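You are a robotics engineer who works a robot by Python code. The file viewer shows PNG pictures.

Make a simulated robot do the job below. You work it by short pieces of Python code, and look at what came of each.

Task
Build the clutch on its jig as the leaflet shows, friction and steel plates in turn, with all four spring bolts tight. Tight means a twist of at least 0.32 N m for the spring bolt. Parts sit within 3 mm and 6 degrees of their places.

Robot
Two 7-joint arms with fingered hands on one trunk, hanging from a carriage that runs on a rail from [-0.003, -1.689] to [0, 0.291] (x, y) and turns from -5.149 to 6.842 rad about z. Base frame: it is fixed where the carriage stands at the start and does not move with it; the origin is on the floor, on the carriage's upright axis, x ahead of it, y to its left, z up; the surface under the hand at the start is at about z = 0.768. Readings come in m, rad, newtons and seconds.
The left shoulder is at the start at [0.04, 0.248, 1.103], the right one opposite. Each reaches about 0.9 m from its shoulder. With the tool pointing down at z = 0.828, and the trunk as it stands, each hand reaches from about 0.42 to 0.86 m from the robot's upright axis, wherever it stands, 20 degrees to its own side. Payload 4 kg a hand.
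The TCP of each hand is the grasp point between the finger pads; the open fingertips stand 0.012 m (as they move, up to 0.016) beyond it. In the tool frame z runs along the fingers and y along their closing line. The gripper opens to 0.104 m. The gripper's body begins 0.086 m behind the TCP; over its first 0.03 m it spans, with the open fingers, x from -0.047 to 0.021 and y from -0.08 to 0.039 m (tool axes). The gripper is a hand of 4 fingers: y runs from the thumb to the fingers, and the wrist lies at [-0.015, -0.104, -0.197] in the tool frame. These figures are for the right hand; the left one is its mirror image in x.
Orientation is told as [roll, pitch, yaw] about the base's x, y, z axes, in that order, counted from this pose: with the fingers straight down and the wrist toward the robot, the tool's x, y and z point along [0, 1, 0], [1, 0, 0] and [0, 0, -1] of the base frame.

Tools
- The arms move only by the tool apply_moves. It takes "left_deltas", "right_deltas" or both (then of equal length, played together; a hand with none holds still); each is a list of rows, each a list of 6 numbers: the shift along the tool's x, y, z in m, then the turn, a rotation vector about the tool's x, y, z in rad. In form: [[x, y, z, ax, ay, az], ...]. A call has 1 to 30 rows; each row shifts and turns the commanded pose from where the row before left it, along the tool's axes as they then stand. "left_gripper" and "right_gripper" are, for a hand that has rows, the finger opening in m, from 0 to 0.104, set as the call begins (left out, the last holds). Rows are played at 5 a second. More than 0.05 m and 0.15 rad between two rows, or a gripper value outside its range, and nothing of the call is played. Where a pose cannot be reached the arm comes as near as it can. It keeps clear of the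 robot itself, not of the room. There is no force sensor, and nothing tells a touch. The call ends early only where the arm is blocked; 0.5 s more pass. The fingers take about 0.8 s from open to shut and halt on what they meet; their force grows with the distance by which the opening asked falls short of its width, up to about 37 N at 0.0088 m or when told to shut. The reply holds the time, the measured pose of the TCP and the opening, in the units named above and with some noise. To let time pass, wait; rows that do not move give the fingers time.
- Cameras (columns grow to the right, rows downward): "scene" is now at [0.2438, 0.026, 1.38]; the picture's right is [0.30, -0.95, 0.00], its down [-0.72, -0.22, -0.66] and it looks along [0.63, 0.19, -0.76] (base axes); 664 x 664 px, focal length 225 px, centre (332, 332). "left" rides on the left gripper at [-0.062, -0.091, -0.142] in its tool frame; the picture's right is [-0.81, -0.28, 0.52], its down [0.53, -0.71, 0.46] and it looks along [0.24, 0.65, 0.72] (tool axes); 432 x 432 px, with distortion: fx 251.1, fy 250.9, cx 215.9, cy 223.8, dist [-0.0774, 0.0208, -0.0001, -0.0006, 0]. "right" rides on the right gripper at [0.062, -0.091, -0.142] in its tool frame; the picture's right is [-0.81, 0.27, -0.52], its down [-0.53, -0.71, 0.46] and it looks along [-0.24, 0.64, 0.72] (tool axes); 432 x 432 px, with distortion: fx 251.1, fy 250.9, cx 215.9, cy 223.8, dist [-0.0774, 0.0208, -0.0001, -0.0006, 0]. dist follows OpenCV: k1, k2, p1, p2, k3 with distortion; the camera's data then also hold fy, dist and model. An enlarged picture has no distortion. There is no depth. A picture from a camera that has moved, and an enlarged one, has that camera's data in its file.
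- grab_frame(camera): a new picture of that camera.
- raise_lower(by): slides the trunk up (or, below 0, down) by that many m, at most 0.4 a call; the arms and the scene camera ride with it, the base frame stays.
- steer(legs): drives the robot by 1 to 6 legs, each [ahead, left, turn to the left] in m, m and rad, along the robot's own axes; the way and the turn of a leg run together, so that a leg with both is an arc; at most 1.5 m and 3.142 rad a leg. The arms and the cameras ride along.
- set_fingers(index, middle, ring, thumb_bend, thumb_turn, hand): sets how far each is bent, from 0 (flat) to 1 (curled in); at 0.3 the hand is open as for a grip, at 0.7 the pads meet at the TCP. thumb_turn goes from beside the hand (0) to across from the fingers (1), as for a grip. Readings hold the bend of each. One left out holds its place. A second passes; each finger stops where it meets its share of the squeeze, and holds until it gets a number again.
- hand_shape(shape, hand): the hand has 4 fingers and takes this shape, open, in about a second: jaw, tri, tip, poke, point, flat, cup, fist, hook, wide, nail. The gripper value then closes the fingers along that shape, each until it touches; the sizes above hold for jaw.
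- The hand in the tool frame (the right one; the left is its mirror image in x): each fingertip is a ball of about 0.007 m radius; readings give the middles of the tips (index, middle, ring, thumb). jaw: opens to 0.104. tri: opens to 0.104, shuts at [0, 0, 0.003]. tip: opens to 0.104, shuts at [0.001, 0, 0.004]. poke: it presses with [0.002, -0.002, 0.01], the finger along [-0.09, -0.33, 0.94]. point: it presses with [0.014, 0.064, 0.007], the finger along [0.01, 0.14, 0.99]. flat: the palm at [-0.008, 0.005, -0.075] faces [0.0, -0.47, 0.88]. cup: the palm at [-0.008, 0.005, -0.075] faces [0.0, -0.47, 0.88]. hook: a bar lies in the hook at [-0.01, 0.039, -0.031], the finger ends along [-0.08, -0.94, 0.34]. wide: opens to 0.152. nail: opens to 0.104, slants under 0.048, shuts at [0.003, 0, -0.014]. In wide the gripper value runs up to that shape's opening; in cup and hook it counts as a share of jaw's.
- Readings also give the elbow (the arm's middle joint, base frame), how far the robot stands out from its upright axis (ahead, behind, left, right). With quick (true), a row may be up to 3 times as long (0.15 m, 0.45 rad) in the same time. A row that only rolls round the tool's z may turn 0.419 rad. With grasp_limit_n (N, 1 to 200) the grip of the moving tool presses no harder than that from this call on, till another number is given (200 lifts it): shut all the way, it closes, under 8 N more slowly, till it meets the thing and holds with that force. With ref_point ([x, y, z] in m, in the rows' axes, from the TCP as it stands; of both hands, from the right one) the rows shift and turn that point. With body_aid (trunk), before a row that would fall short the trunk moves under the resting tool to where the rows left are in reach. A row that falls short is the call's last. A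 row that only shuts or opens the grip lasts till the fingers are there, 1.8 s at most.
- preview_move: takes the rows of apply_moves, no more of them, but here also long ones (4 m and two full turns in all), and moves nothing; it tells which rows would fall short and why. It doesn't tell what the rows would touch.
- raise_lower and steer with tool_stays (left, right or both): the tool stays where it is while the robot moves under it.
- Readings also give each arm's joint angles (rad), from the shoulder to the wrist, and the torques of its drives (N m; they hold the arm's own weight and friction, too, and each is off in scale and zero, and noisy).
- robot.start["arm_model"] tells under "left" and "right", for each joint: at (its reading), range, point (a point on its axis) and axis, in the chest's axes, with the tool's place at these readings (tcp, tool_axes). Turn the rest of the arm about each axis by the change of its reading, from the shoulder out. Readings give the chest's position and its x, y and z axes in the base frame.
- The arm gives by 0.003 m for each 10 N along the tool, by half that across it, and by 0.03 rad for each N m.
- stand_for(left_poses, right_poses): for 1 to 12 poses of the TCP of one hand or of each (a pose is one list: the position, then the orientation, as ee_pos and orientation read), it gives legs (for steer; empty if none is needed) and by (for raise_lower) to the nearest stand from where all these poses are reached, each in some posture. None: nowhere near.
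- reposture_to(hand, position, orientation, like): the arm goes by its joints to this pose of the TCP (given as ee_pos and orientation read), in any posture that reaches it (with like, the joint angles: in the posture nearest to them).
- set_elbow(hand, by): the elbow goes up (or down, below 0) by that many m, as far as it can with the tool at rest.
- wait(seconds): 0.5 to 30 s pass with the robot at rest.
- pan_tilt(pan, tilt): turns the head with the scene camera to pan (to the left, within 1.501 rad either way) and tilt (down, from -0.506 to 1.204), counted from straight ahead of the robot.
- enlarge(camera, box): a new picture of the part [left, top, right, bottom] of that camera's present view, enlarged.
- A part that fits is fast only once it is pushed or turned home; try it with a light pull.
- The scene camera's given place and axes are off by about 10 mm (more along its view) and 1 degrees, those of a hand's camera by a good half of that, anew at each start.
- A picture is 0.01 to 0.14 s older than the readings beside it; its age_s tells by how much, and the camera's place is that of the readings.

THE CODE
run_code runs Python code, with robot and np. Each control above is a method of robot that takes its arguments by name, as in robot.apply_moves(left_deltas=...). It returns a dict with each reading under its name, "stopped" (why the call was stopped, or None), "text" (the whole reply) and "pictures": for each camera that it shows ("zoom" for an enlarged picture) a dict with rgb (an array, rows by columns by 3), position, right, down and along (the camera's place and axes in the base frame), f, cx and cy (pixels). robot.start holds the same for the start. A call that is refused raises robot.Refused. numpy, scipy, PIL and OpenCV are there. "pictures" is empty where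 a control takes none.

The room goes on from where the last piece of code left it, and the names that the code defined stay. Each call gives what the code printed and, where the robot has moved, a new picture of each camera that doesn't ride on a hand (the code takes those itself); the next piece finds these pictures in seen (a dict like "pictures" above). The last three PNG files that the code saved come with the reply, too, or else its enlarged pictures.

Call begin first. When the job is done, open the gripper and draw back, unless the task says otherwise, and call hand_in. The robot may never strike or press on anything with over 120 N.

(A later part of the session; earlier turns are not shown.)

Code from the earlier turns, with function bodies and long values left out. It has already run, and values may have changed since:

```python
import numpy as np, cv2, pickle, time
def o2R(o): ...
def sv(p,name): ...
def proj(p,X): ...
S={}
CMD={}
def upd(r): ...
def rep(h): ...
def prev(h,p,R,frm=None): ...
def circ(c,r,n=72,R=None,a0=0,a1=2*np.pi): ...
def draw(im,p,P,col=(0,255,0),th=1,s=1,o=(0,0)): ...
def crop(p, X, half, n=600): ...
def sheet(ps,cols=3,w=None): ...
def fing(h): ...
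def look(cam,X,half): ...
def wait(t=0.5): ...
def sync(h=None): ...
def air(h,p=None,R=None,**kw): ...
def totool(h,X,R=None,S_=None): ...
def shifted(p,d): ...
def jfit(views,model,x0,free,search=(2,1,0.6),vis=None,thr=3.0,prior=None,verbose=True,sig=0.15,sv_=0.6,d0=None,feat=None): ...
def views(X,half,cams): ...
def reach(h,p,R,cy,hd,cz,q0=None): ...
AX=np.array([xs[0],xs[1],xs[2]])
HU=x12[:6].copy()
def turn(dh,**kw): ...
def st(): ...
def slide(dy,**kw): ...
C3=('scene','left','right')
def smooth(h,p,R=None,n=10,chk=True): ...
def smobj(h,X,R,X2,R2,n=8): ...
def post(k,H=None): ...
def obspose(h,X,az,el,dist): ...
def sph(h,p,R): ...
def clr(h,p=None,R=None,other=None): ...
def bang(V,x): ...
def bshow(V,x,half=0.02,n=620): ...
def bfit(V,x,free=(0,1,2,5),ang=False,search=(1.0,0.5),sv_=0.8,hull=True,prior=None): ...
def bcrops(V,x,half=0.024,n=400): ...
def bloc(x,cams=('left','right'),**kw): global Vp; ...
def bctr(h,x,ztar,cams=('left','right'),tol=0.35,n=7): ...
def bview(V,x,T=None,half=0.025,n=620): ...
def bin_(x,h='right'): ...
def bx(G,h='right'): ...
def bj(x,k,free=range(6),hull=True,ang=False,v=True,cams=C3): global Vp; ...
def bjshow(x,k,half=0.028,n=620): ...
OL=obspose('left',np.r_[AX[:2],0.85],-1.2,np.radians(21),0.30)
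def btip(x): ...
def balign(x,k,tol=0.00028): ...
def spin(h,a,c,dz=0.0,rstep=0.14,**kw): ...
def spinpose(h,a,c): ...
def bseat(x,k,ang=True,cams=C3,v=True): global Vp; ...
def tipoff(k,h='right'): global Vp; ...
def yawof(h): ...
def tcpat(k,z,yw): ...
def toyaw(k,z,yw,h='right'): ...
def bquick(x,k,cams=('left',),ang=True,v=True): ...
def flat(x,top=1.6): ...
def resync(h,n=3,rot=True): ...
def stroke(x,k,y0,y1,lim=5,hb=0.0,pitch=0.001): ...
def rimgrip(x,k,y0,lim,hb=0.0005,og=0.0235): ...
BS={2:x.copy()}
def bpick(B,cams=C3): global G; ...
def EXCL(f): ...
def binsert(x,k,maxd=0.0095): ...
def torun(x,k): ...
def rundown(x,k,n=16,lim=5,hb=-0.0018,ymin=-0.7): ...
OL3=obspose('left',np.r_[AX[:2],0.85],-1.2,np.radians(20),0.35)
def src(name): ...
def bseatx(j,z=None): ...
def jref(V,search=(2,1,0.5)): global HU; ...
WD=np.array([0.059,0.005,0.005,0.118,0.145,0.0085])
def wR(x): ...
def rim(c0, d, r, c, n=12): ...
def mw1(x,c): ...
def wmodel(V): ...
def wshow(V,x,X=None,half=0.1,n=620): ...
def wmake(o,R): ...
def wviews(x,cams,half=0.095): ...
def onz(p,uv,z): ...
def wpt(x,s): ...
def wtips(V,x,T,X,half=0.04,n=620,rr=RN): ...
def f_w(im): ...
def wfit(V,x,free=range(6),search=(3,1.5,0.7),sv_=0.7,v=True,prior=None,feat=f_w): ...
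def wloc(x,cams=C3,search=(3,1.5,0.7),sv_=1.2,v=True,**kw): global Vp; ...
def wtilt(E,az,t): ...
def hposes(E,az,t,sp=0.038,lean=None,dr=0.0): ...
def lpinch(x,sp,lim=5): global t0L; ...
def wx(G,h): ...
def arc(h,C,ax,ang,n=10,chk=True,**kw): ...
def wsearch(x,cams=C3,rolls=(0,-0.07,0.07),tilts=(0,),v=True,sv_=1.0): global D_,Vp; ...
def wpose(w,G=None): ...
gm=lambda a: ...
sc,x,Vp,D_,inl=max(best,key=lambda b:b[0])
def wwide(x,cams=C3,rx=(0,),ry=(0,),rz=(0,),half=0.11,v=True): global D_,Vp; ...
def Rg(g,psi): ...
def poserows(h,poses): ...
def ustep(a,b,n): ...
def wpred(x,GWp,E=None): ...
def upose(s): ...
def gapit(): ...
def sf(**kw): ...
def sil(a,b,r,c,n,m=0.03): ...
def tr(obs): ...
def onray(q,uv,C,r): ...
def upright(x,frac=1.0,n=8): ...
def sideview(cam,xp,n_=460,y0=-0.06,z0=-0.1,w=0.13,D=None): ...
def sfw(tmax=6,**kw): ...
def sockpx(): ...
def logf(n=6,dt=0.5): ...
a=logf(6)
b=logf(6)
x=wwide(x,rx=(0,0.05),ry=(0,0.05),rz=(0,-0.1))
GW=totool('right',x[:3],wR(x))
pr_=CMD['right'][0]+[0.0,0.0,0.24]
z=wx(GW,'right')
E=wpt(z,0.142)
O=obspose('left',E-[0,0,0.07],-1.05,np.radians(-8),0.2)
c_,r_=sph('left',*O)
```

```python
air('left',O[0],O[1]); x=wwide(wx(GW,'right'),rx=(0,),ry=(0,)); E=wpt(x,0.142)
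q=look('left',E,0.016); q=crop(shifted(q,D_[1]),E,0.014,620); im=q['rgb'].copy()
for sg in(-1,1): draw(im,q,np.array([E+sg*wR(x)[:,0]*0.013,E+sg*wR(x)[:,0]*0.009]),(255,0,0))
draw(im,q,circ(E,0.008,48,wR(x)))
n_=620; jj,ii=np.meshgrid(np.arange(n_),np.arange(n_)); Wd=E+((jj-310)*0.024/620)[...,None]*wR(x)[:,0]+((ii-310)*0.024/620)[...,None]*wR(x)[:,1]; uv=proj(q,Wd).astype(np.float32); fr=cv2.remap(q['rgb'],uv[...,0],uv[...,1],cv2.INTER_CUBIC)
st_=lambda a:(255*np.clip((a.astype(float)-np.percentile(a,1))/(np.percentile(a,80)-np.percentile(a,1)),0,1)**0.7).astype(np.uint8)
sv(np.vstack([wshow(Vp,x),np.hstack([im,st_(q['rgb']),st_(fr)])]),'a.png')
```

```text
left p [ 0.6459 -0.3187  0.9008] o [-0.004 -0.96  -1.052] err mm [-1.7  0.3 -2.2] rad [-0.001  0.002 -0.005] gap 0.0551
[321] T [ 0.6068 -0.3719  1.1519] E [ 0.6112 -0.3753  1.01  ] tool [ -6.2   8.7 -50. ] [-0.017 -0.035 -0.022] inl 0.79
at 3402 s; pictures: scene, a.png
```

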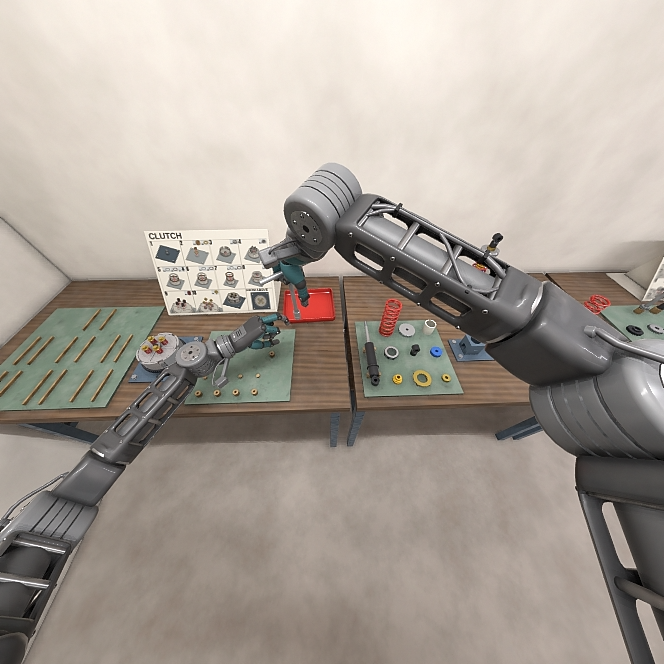

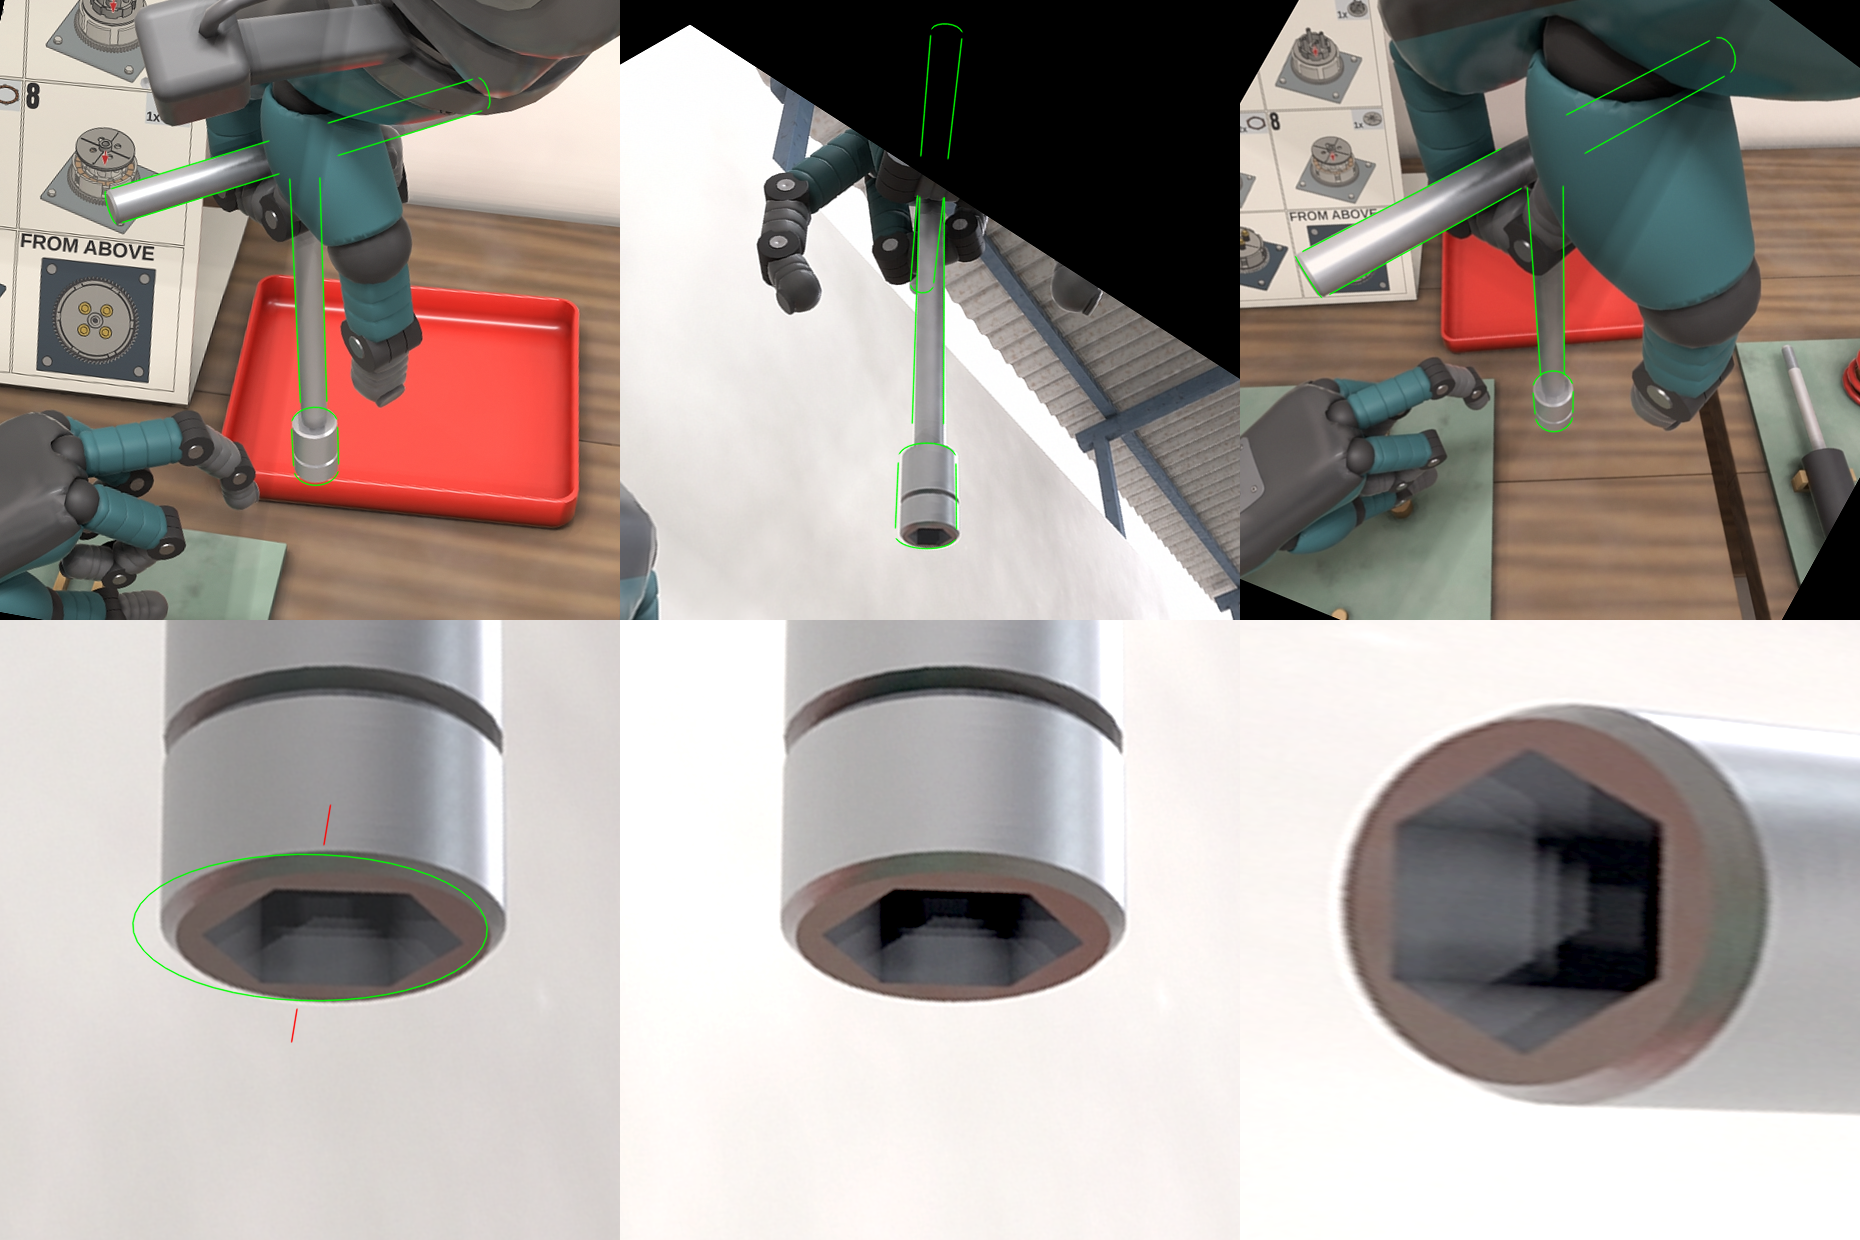

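```python
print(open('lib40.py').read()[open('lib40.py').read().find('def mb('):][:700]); print([round(flat(np.r_[0,0,0,0,0,a],1.0),3) for a in(0,0.2)])
GW=totool('right',x[:3],wR(x))
air('left',[0.64,-0.18,0.96],OL3[1],v=False); smooth('right',[0.62,-0.41,0.995],o2R([0,0,0.6]),n=10); wait()
turn(0.33,tool_stays='both'); sync(); st(); fing('right')
if S['left_elbow'][1]+0.45<0.58:
    slide(0.45); sync(); upd(robot.pan_tilt(pan=0.0,tilt=0.9)); st(); fing('right'); rep('right'); rep('left')
    x=wwide(wx(GW,'right')); sv(wshow(Vp,x),'a.png')
```

```text
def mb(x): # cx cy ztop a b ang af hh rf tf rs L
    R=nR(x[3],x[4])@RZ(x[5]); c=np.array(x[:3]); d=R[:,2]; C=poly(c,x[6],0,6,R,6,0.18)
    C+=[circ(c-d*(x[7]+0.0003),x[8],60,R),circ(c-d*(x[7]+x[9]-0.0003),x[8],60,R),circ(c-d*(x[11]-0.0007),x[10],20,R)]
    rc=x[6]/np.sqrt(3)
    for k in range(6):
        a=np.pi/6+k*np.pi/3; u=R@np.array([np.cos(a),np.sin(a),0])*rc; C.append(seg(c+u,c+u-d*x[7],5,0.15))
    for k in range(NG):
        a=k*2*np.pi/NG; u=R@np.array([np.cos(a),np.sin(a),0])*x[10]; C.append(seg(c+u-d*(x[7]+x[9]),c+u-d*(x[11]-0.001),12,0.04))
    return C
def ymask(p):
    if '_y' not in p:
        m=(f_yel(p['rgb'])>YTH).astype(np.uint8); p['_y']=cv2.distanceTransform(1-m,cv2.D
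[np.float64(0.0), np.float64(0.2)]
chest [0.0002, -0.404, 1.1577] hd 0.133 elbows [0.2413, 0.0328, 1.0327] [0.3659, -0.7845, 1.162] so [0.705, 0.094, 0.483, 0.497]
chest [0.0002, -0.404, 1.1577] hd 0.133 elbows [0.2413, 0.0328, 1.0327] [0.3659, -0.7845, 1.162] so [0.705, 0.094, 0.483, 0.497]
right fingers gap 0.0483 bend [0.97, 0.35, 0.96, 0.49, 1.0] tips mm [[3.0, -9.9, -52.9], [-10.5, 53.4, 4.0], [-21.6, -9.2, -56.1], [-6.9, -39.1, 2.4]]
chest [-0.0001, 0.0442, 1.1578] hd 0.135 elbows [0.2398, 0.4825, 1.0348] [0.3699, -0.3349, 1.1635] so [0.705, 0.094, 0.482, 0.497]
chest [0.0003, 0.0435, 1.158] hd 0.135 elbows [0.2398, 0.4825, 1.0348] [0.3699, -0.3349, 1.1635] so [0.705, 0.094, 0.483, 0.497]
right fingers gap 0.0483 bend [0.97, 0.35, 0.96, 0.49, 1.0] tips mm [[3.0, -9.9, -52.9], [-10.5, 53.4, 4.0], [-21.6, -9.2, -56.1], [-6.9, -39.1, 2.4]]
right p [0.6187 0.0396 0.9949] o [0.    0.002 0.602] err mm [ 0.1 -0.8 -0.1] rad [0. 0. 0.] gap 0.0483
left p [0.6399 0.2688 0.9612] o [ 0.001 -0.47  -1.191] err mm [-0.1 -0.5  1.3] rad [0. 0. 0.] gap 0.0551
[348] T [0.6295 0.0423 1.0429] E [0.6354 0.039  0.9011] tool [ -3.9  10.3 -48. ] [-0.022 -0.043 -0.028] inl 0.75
at 3431 s; pictures: scene, a.png
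```

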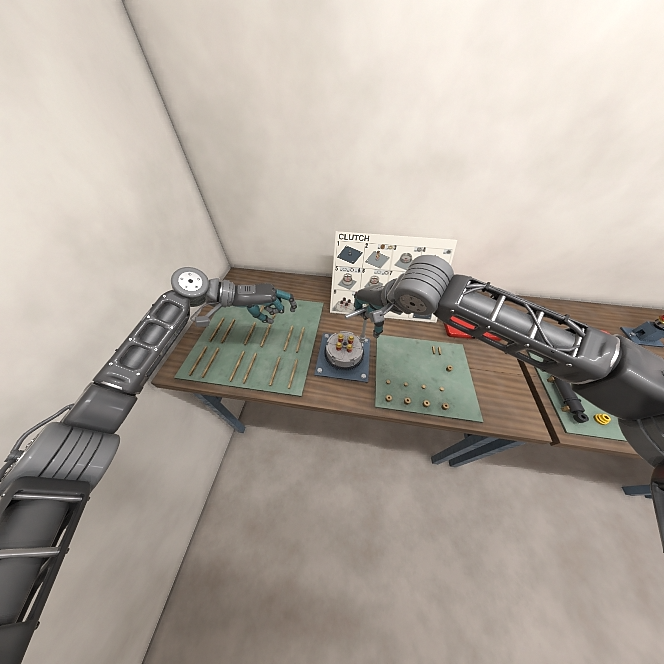

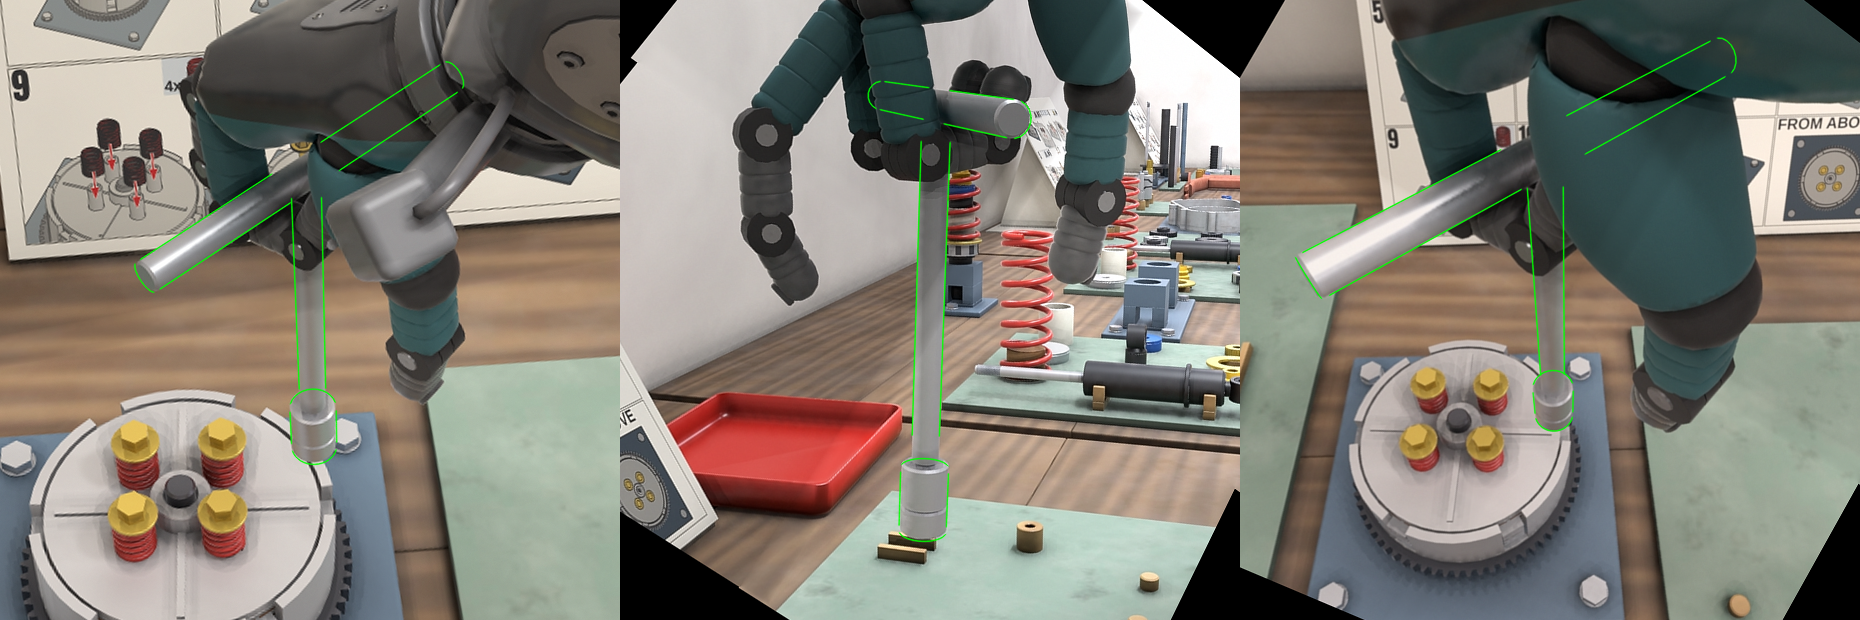

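```python
import glob
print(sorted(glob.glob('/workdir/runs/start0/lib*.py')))
for n in ['upd','pose','sync','resync','go','rel','spin','arc','poserows','play','align','trunk','tq','wrench','sf','sfw','obspose','totool']:
    try:
        r=src(n)
        if r: print(r)
    except Exception as e: print(n,'ERR',e)
```

```text
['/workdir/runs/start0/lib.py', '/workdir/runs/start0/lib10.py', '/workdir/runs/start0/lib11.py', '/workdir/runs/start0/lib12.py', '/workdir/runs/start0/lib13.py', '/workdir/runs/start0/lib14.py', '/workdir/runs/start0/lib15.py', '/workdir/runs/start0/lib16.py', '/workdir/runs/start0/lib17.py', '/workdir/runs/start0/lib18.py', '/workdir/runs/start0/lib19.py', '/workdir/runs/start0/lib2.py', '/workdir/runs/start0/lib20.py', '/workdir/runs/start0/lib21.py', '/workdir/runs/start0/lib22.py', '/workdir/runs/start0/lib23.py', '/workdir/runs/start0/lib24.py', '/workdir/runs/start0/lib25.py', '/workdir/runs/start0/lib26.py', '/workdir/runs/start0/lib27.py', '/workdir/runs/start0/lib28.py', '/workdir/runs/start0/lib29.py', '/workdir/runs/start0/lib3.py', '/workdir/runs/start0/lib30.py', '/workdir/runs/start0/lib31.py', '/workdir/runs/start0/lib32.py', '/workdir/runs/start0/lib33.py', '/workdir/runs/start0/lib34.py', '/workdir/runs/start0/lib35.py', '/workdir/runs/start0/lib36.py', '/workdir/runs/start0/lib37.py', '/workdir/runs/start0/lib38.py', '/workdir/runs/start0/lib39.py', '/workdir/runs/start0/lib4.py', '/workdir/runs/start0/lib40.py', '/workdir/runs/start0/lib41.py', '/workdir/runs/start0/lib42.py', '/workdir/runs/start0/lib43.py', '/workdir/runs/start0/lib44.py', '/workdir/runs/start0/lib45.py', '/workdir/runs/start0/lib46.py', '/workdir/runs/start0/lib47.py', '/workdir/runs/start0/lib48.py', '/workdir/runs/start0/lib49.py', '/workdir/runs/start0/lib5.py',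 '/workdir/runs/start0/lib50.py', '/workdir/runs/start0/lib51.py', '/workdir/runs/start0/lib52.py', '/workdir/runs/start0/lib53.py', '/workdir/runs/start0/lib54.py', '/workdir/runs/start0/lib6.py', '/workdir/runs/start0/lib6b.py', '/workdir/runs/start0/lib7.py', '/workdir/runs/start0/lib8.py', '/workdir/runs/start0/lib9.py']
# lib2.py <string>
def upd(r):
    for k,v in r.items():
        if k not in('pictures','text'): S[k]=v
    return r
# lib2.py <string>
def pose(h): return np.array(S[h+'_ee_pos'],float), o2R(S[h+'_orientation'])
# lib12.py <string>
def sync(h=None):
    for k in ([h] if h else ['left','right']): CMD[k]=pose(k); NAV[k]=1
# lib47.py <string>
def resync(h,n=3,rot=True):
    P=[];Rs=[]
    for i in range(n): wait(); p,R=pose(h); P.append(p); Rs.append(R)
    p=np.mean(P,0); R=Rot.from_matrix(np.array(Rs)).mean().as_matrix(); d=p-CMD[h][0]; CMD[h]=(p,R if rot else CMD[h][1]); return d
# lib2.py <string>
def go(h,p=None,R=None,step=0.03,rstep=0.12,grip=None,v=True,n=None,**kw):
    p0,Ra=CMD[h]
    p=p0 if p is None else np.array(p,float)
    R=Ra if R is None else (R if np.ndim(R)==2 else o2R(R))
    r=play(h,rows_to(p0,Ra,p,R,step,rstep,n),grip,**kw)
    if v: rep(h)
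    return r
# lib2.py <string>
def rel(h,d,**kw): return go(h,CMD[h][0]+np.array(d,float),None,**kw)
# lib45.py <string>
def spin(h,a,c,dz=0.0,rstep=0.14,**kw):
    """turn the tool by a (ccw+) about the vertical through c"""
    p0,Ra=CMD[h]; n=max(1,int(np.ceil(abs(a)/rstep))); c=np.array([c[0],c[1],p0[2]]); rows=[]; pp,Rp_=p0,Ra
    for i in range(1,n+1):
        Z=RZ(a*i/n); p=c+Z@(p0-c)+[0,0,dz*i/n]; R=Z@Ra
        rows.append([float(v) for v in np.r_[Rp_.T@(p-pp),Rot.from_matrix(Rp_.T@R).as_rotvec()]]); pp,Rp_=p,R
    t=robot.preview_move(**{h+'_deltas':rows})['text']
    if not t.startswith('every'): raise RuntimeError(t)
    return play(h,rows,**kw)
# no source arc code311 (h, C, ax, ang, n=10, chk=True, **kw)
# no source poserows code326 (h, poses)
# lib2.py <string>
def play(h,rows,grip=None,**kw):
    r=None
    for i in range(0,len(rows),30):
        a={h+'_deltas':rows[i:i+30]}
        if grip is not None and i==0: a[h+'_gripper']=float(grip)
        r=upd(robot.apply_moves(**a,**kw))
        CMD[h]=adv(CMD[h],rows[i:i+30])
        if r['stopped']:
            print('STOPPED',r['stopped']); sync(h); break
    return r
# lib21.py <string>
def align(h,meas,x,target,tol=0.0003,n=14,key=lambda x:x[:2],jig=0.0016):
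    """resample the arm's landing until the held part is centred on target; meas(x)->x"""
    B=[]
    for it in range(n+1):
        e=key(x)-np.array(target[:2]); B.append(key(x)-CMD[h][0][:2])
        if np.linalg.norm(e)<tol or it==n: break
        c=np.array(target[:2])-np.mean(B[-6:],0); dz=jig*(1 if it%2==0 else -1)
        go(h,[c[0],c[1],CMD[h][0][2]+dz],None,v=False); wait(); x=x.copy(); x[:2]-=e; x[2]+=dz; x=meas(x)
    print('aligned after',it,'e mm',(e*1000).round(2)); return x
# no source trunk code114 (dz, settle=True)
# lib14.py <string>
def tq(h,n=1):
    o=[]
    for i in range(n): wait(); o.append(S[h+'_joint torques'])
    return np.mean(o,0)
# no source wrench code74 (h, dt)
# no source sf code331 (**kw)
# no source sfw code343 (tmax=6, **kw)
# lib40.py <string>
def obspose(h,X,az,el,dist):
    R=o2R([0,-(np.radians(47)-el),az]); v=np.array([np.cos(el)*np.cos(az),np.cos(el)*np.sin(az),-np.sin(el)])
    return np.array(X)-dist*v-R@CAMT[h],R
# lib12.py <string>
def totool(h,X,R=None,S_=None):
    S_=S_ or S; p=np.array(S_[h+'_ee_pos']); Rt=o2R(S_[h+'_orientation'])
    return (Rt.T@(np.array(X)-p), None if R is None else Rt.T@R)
at 3431 s; pictures: none, as the robot has not moved
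```

```python
import inspect
for n in ['wmake','wR','wpt','wx','wpose','wpred','wviews','wfit','wloc','wwide','wshow','wtips','sideview','views','jref','bseat','bjshow','post','clr','st','smooth','smobj','upright','wait','tips']:
    try:
        r=src(n)
        if r: print(r)
    except Exception as e: print(n,'ERR',e)
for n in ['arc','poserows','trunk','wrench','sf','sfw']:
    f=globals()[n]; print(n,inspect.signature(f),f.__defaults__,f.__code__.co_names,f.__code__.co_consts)
print(WD if not isinstance(WD,np.ndarray) else WD.shape)
print(BS, x)
```

```text
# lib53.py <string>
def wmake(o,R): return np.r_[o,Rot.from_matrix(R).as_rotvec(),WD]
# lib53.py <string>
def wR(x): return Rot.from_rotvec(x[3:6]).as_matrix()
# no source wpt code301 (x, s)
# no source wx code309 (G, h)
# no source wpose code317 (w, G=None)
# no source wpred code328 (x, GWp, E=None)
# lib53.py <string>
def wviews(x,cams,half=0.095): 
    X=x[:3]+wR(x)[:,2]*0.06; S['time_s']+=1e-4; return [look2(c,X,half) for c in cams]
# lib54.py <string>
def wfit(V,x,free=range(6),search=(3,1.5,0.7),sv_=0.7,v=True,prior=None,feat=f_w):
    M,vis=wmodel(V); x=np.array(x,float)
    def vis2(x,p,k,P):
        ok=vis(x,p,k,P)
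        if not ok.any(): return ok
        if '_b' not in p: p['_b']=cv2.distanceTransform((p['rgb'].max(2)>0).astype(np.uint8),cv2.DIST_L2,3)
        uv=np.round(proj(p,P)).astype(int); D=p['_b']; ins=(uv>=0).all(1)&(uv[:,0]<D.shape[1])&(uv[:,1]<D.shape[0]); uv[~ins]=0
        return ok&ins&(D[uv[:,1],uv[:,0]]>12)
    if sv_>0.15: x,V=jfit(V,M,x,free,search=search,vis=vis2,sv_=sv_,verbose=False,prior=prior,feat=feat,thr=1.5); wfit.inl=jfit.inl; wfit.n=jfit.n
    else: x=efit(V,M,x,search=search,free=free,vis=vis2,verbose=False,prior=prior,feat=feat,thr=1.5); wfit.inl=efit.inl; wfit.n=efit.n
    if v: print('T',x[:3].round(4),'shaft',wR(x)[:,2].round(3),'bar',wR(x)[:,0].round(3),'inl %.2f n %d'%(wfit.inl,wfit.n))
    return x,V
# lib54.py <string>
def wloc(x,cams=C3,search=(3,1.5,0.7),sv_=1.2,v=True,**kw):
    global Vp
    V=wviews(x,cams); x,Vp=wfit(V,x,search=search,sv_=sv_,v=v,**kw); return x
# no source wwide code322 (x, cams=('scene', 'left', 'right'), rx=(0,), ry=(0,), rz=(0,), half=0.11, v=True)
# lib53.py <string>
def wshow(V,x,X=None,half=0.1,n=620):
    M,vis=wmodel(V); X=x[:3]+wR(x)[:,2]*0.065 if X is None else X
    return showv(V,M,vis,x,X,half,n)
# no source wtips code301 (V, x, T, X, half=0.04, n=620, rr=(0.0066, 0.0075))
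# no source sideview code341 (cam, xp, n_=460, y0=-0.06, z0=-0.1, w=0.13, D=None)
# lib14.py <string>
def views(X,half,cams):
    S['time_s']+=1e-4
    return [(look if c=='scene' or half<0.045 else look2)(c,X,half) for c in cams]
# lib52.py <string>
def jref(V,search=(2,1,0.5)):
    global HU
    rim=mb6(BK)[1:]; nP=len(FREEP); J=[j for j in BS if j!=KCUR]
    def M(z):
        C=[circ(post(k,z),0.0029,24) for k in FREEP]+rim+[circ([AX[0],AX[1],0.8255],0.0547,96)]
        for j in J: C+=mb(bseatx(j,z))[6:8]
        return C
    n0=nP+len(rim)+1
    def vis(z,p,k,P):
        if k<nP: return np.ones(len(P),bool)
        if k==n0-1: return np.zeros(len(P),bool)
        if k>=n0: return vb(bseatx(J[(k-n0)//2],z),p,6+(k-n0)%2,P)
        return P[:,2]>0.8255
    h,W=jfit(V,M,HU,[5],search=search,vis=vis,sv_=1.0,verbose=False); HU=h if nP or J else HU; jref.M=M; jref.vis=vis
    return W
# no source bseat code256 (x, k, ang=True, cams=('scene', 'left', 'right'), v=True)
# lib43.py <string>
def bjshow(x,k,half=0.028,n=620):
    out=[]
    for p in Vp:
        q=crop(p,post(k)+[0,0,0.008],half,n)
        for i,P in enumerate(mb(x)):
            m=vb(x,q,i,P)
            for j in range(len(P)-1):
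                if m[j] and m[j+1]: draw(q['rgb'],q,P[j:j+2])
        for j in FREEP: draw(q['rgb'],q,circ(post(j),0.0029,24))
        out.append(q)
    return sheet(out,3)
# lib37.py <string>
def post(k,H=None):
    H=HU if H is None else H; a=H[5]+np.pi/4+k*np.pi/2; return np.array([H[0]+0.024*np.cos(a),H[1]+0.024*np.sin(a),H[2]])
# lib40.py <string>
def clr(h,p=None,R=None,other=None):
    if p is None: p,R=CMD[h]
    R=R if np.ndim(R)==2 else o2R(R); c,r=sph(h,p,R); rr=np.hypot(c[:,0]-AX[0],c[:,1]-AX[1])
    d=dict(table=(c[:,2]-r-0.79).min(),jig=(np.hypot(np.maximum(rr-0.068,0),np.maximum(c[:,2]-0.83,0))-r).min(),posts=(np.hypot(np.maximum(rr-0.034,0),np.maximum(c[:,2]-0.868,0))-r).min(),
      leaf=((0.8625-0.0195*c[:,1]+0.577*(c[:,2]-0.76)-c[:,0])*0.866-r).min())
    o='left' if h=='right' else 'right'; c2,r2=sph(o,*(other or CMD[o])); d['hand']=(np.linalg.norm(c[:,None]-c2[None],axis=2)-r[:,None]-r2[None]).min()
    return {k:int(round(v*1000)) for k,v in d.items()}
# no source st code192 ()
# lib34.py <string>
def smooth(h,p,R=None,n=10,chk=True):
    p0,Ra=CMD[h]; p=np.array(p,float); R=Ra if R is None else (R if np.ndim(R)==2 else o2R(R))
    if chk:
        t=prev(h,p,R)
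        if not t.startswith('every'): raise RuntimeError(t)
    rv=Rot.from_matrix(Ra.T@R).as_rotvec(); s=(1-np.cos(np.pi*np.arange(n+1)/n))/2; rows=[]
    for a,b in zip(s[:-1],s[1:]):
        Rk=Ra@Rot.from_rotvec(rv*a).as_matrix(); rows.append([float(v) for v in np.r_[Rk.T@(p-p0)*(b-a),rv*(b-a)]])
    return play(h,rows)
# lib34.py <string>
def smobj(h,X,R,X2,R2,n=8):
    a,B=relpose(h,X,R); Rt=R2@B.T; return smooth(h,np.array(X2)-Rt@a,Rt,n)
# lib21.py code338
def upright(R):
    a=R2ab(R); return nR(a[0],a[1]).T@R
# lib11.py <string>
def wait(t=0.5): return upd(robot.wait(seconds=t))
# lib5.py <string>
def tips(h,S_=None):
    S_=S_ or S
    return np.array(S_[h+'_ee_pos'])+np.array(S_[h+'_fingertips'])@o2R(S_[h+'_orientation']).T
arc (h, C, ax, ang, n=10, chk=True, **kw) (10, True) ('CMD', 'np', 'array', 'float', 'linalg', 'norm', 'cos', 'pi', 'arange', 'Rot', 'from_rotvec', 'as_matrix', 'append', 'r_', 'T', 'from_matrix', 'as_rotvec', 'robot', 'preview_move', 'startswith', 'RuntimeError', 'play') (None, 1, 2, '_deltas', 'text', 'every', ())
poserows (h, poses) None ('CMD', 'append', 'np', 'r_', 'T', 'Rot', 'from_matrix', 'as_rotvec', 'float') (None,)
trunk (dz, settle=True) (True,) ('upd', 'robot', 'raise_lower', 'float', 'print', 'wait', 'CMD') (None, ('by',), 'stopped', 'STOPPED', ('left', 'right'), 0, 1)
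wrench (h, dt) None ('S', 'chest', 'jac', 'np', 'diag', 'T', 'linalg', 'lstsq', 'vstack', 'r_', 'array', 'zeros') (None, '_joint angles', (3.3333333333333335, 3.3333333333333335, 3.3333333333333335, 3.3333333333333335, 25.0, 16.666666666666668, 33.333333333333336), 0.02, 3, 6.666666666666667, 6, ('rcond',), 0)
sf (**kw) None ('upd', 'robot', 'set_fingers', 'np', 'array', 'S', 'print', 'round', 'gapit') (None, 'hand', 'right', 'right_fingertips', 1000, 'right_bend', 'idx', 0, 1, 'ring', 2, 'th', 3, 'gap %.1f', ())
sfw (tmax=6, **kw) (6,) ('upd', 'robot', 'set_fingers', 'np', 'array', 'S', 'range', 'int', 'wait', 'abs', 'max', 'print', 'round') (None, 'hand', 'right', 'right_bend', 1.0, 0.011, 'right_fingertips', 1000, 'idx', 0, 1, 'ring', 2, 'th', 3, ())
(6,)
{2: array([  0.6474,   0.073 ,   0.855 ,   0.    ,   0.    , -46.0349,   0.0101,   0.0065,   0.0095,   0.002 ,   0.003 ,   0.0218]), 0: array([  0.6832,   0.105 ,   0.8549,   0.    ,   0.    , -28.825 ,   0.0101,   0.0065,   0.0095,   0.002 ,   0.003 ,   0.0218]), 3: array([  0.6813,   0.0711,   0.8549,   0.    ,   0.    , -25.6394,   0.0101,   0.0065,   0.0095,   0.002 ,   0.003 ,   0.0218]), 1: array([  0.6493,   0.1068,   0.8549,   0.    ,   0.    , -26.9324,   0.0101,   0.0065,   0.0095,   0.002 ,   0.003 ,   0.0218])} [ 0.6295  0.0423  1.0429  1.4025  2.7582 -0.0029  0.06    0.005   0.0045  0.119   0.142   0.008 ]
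at 3431 s; pictures: none, as the robot has not moved
```

```python
print(src('wmodel')); print(src('jfit')); print(src('efit')); print(src('look2')); print(src('look')); print(src('mb')); print(src('vb'))
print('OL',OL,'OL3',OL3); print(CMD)
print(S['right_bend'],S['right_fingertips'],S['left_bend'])
print(clr('left',*OL3),clr('left',*OL))
```

```text
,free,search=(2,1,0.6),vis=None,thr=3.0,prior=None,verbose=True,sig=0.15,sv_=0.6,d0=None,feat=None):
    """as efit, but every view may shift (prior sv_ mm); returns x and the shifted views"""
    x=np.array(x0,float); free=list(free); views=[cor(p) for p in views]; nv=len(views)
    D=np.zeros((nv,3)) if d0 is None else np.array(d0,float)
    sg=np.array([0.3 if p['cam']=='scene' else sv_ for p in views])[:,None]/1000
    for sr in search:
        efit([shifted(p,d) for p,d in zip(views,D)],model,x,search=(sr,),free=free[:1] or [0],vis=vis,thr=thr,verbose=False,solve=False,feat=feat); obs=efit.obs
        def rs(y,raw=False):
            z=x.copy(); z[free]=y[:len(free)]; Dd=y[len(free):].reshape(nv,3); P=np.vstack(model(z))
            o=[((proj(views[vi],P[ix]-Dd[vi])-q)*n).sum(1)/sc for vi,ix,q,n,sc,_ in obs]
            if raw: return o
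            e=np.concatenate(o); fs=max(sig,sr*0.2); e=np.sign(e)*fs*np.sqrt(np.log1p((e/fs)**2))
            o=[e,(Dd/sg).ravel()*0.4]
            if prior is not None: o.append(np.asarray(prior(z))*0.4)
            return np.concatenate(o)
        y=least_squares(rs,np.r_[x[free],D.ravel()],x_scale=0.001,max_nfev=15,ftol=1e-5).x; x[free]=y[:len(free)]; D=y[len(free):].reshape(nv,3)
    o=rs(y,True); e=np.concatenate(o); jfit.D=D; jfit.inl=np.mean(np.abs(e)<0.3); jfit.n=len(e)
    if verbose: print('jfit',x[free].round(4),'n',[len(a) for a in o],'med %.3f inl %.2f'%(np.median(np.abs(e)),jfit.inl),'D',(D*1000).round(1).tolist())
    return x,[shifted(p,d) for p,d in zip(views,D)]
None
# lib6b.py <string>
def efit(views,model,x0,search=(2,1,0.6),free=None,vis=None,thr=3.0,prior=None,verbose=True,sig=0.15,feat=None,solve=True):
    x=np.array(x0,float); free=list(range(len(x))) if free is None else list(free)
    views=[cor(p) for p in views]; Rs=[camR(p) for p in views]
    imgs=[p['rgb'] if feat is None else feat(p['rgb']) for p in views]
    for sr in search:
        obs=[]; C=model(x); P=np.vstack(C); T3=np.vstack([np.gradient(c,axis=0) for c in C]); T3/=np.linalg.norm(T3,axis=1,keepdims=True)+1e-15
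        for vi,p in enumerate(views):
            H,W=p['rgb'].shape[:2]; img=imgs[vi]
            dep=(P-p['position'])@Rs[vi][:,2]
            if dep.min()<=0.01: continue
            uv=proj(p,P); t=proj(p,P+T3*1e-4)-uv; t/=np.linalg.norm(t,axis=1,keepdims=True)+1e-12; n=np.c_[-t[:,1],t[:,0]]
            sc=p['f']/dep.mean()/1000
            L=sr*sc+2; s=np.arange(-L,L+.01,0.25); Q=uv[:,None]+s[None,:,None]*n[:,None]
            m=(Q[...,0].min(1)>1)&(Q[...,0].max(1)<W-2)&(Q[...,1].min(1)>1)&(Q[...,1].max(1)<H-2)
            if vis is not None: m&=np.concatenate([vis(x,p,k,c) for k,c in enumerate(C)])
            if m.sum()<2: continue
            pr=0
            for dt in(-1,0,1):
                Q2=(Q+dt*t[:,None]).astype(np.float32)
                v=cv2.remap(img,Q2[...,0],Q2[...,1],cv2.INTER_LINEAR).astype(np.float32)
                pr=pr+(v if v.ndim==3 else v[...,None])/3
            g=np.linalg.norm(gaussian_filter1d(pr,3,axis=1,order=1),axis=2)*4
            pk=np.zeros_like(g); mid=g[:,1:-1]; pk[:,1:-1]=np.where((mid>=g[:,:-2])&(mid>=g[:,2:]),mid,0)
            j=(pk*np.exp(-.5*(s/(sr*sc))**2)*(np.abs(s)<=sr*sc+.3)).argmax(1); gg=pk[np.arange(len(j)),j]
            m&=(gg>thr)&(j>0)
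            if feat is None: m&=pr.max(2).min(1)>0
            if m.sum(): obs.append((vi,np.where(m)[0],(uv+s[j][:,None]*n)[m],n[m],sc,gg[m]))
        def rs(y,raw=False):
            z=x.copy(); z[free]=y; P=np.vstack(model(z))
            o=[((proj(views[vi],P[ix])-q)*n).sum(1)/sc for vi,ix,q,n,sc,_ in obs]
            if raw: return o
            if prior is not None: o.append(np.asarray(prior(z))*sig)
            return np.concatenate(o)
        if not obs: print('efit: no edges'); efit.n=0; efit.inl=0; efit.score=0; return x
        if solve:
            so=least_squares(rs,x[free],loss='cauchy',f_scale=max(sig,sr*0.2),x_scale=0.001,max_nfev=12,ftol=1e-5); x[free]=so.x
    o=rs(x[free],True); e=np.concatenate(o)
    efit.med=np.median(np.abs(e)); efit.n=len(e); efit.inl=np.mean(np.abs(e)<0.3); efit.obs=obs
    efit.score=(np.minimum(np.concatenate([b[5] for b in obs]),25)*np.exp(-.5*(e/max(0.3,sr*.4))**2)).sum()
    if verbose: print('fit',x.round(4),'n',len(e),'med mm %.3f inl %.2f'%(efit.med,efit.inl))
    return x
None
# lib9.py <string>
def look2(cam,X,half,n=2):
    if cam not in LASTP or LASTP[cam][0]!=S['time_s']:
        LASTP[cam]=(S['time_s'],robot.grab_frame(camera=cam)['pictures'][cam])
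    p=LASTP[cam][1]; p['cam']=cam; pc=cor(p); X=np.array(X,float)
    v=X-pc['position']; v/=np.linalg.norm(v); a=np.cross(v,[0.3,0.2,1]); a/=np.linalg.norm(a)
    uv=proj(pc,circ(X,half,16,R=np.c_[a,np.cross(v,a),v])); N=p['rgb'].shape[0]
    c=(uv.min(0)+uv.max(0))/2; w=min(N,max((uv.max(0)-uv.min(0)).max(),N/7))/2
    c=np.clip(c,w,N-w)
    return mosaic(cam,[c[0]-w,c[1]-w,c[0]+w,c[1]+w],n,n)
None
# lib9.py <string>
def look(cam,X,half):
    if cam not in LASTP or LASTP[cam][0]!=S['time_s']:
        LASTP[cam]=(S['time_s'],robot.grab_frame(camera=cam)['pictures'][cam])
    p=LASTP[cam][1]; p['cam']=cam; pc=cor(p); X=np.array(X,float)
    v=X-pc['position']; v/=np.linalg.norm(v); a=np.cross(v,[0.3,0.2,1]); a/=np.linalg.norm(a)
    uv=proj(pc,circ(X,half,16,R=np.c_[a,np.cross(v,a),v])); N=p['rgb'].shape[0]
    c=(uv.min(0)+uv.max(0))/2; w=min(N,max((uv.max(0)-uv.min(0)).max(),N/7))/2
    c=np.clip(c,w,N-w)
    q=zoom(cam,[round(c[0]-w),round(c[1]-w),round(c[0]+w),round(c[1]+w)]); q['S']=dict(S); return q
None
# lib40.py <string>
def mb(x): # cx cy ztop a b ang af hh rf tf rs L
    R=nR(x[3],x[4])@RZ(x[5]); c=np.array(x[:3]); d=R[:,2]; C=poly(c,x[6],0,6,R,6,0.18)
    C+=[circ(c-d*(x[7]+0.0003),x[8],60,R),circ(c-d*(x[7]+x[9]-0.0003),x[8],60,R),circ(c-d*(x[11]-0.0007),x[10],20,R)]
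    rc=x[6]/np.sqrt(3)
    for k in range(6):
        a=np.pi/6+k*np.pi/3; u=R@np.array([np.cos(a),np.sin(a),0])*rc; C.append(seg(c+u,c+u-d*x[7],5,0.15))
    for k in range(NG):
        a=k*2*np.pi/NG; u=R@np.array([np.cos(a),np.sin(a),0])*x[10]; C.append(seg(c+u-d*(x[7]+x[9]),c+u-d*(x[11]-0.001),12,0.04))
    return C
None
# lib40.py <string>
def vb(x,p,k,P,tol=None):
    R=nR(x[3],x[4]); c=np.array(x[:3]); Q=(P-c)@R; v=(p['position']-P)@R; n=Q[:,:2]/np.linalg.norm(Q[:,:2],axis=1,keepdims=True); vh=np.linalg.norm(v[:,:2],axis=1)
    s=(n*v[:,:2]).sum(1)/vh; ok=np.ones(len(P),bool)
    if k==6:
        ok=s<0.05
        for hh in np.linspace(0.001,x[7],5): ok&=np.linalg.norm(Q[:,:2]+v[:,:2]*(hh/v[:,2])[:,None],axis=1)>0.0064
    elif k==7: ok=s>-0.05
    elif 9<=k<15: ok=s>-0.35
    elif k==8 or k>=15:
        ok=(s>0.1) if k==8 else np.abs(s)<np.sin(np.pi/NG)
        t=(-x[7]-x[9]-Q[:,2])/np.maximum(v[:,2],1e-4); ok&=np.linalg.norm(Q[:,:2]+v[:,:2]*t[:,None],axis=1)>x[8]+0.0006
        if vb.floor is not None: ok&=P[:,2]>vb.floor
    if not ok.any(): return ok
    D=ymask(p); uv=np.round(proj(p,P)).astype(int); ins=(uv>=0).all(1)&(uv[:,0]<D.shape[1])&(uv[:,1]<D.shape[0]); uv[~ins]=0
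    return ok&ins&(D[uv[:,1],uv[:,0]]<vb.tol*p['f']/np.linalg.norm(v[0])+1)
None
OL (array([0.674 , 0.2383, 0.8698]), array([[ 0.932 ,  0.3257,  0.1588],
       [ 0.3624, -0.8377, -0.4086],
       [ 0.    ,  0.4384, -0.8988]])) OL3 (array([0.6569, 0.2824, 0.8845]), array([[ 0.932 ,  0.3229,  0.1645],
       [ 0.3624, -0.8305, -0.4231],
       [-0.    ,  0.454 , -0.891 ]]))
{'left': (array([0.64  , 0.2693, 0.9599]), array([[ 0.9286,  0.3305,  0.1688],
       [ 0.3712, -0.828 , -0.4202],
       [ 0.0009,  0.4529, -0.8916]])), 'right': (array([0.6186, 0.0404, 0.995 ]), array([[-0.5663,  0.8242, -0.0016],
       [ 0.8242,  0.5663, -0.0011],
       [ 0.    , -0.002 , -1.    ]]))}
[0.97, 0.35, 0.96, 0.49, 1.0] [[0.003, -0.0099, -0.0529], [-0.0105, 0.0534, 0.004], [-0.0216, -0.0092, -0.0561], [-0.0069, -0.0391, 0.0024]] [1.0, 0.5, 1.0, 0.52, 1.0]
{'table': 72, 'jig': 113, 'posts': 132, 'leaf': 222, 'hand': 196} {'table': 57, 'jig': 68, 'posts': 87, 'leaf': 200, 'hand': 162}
at 3431 s; pictures: none, as the robot has not moved
```

```python
smooth('left',OL3[0],OL3[1],n=10); wait(); resync('left'); print(S['left_elbow'] if 'left_elbow' in S else [k for k in S])
x=wloc(x); print('E',wpt(x,0.142).round(4))
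im=wshow(Vp,x); 
f=robot.grab_frame(camera='left')['pictures']['left']; g=robot.grab_frame(camera='right')['pictures']['right']
from PIL import Image
Image.fromarray(np.hstack([f['rgb'],g['rgb']])).save('hands.png')
```

```text
[0.2521, 0.4569, 1.0165]
T [0.6302 0.0424 1.0428] shaft [ 0.03  -0.026 -0.999] bar [-0.595  0.803 -0.038] inl 0.75 n 452
E [0.6344 0.0387 0.9009]
at 3435 s; pictures: scene, hands.png
```

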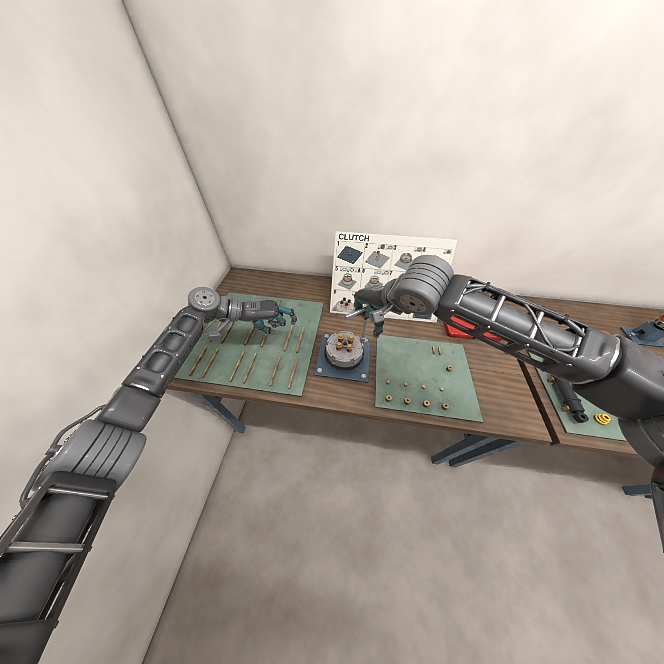

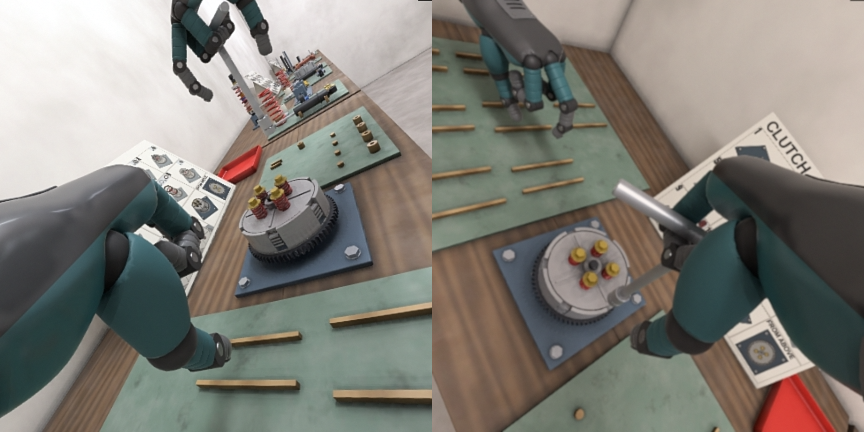

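```python
def wRz(az): 
    b=np.array([np.cos(az),np.sin(az),0]); d=np.array([0,0,-1.]); return np.c_[b,np.cross(d,b),d]
def baz(x): b=wR(x)[:,0]; return np.arctan2(b[1],b[0])
def wrap60(a): return (a+np.pi/6)%(np.pi/3)-np.pi/6
KCUR=None
V=views([AX[0],AX[1],0.84],0.06,C3); W=jref(V); print(HU[:6].round(4),(jfit.D*1000).round(1),jfit.inl)
k=2; az=baz(x)+wrap60(BS[k][5]-baz(x)); print(np.degrees([baz(x),az]))
P=post(k); print(P,BS[k][:3])
Rw=wR(x)
smobj('right',x[:3],Rw,[x[0],x[1],x[2]],wRz(az),n=8); wait(1.0)
x=wmake(x[:3],wRz(az)); x=wloc(x); print('E',wpt(x,0.142).round(4)); rep('right')
```

```text
[ 0.6653  0.089   0.8455 -0.0001  0.0006 -0.0556] [[-0.1 -0.3  0.1]
 [ 0.4 -0.3 -0.8]
 [-0.5 -0.1 -0.9]] 0.819672131147541
[126.5222 122.3946]
[0.6474 0.073  0.8455] [0.6474 0.073  0.855 ]
T [0.63   0.0425 1.0431] shaft [ 0.002  0.003 -1.   ] bar [-0.527  0.85   0.002] inl 0.75 n 439
E [0.6302 0.0429 0.9011]
right p [0.6174 0.0431 0.9951] o [0.041 0.013 0.532] err mm [ 0.2  0.5 -0.2] rad [0.002 0.002 0.002] gap 0.0483
at 3438 s; pictures: scene, 13746_zoom.png, 13747_zoom.png, 13748_zoom.png
```

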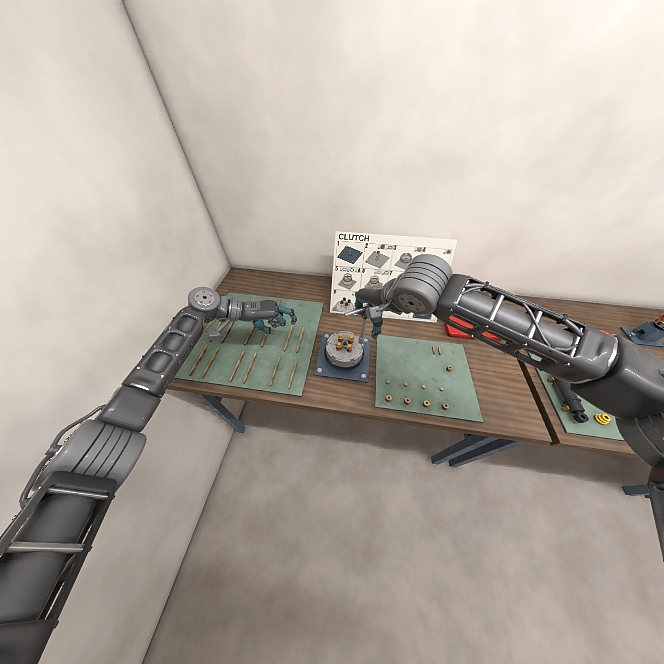

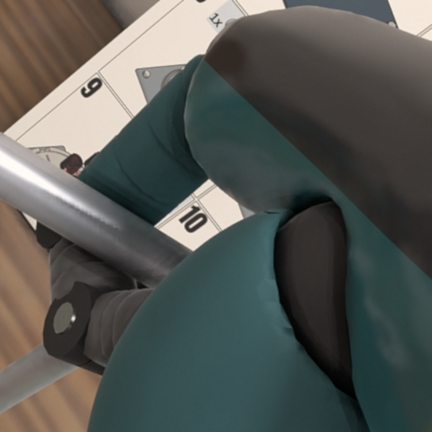

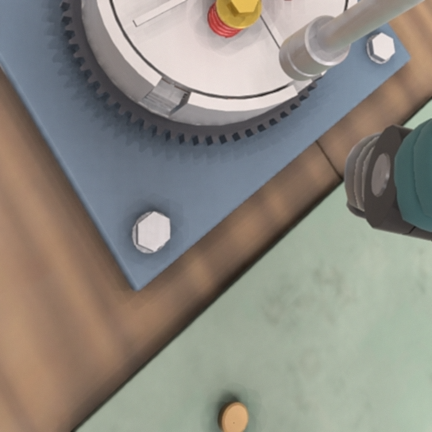

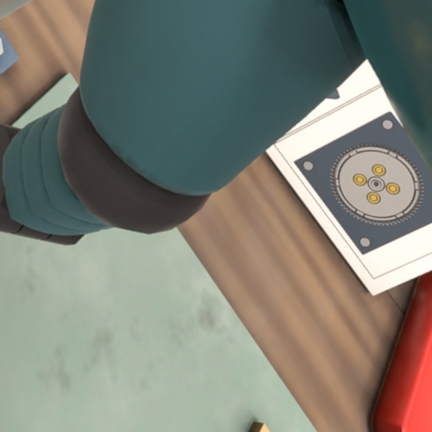

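```python
E=wpt(x,0.142); d=np.r_[BS[2][:2]-E[:2],0.0]
smooth('right',CMD['right'][0]+d+[0,0,-0.015],None,n=10); x[:3]+=d+[0,0,-0.015]
d=np.array([0,0,0.861-wpt(x,0.142)[2]]); smooth('right',CMD['right'][0]+d,None,n=8); x[:3]+=d; wait(1.0)
x=wloc(x); print('E',wpt(x,0.142).round(4)); rep('right')
KCUR=2
V=views(post(2)+[0,0,0.008],0.044,C3); W=jref(V); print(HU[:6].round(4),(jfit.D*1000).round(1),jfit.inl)
sv(sheet([crop(p,post(2)+[0,0,0.018],0.03,620) for p in W],3),'a.png') if 0 else None
print(src('wmodel')); print(src('sheet')); print(src('sv')); print(src('showv')); print(src('f_w'))
```

```text
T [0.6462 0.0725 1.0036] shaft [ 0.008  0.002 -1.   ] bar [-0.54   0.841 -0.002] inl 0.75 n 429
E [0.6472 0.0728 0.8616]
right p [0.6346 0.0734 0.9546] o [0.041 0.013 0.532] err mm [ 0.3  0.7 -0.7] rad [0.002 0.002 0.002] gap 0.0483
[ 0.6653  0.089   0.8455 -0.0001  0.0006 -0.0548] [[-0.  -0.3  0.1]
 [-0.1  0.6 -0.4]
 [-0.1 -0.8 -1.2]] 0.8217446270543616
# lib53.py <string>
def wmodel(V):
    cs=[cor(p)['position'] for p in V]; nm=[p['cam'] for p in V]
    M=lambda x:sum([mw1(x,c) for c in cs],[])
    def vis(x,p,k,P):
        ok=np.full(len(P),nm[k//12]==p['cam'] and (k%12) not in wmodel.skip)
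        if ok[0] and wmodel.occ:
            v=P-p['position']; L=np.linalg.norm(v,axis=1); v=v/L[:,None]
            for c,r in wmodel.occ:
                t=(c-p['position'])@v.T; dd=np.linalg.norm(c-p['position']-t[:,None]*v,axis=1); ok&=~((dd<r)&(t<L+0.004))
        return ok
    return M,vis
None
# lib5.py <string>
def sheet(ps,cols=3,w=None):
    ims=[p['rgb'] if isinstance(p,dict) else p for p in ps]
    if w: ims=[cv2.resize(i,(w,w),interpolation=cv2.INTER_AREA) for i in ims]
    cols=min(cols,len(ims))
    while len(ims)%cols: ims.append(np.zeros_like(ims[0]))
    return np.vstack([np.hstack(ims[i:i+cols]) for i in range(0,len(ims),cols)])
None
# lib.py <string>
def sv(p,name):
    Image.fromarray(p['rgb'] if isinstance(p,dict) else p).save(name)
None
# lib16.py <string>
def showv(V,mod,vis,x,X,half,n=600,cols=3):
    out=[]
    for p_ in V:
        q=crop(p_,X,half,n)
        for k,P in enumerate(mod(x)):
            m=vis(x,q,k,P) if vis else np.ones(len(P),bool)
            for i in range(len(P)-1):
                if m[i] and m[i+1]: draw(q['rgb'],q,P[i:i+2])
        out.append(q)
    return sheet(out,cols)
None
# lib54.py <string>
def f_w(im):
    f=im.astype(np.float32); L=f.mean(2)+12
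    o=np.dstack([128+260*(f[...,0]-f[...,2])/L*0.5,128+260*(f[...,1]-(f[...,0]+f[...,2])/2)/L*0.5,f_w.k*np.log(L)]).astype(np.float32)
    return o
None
at 3444 s; pictures: scene, 13771_zoom.png, 13773_zoom.png, 13775_zoom.png
```

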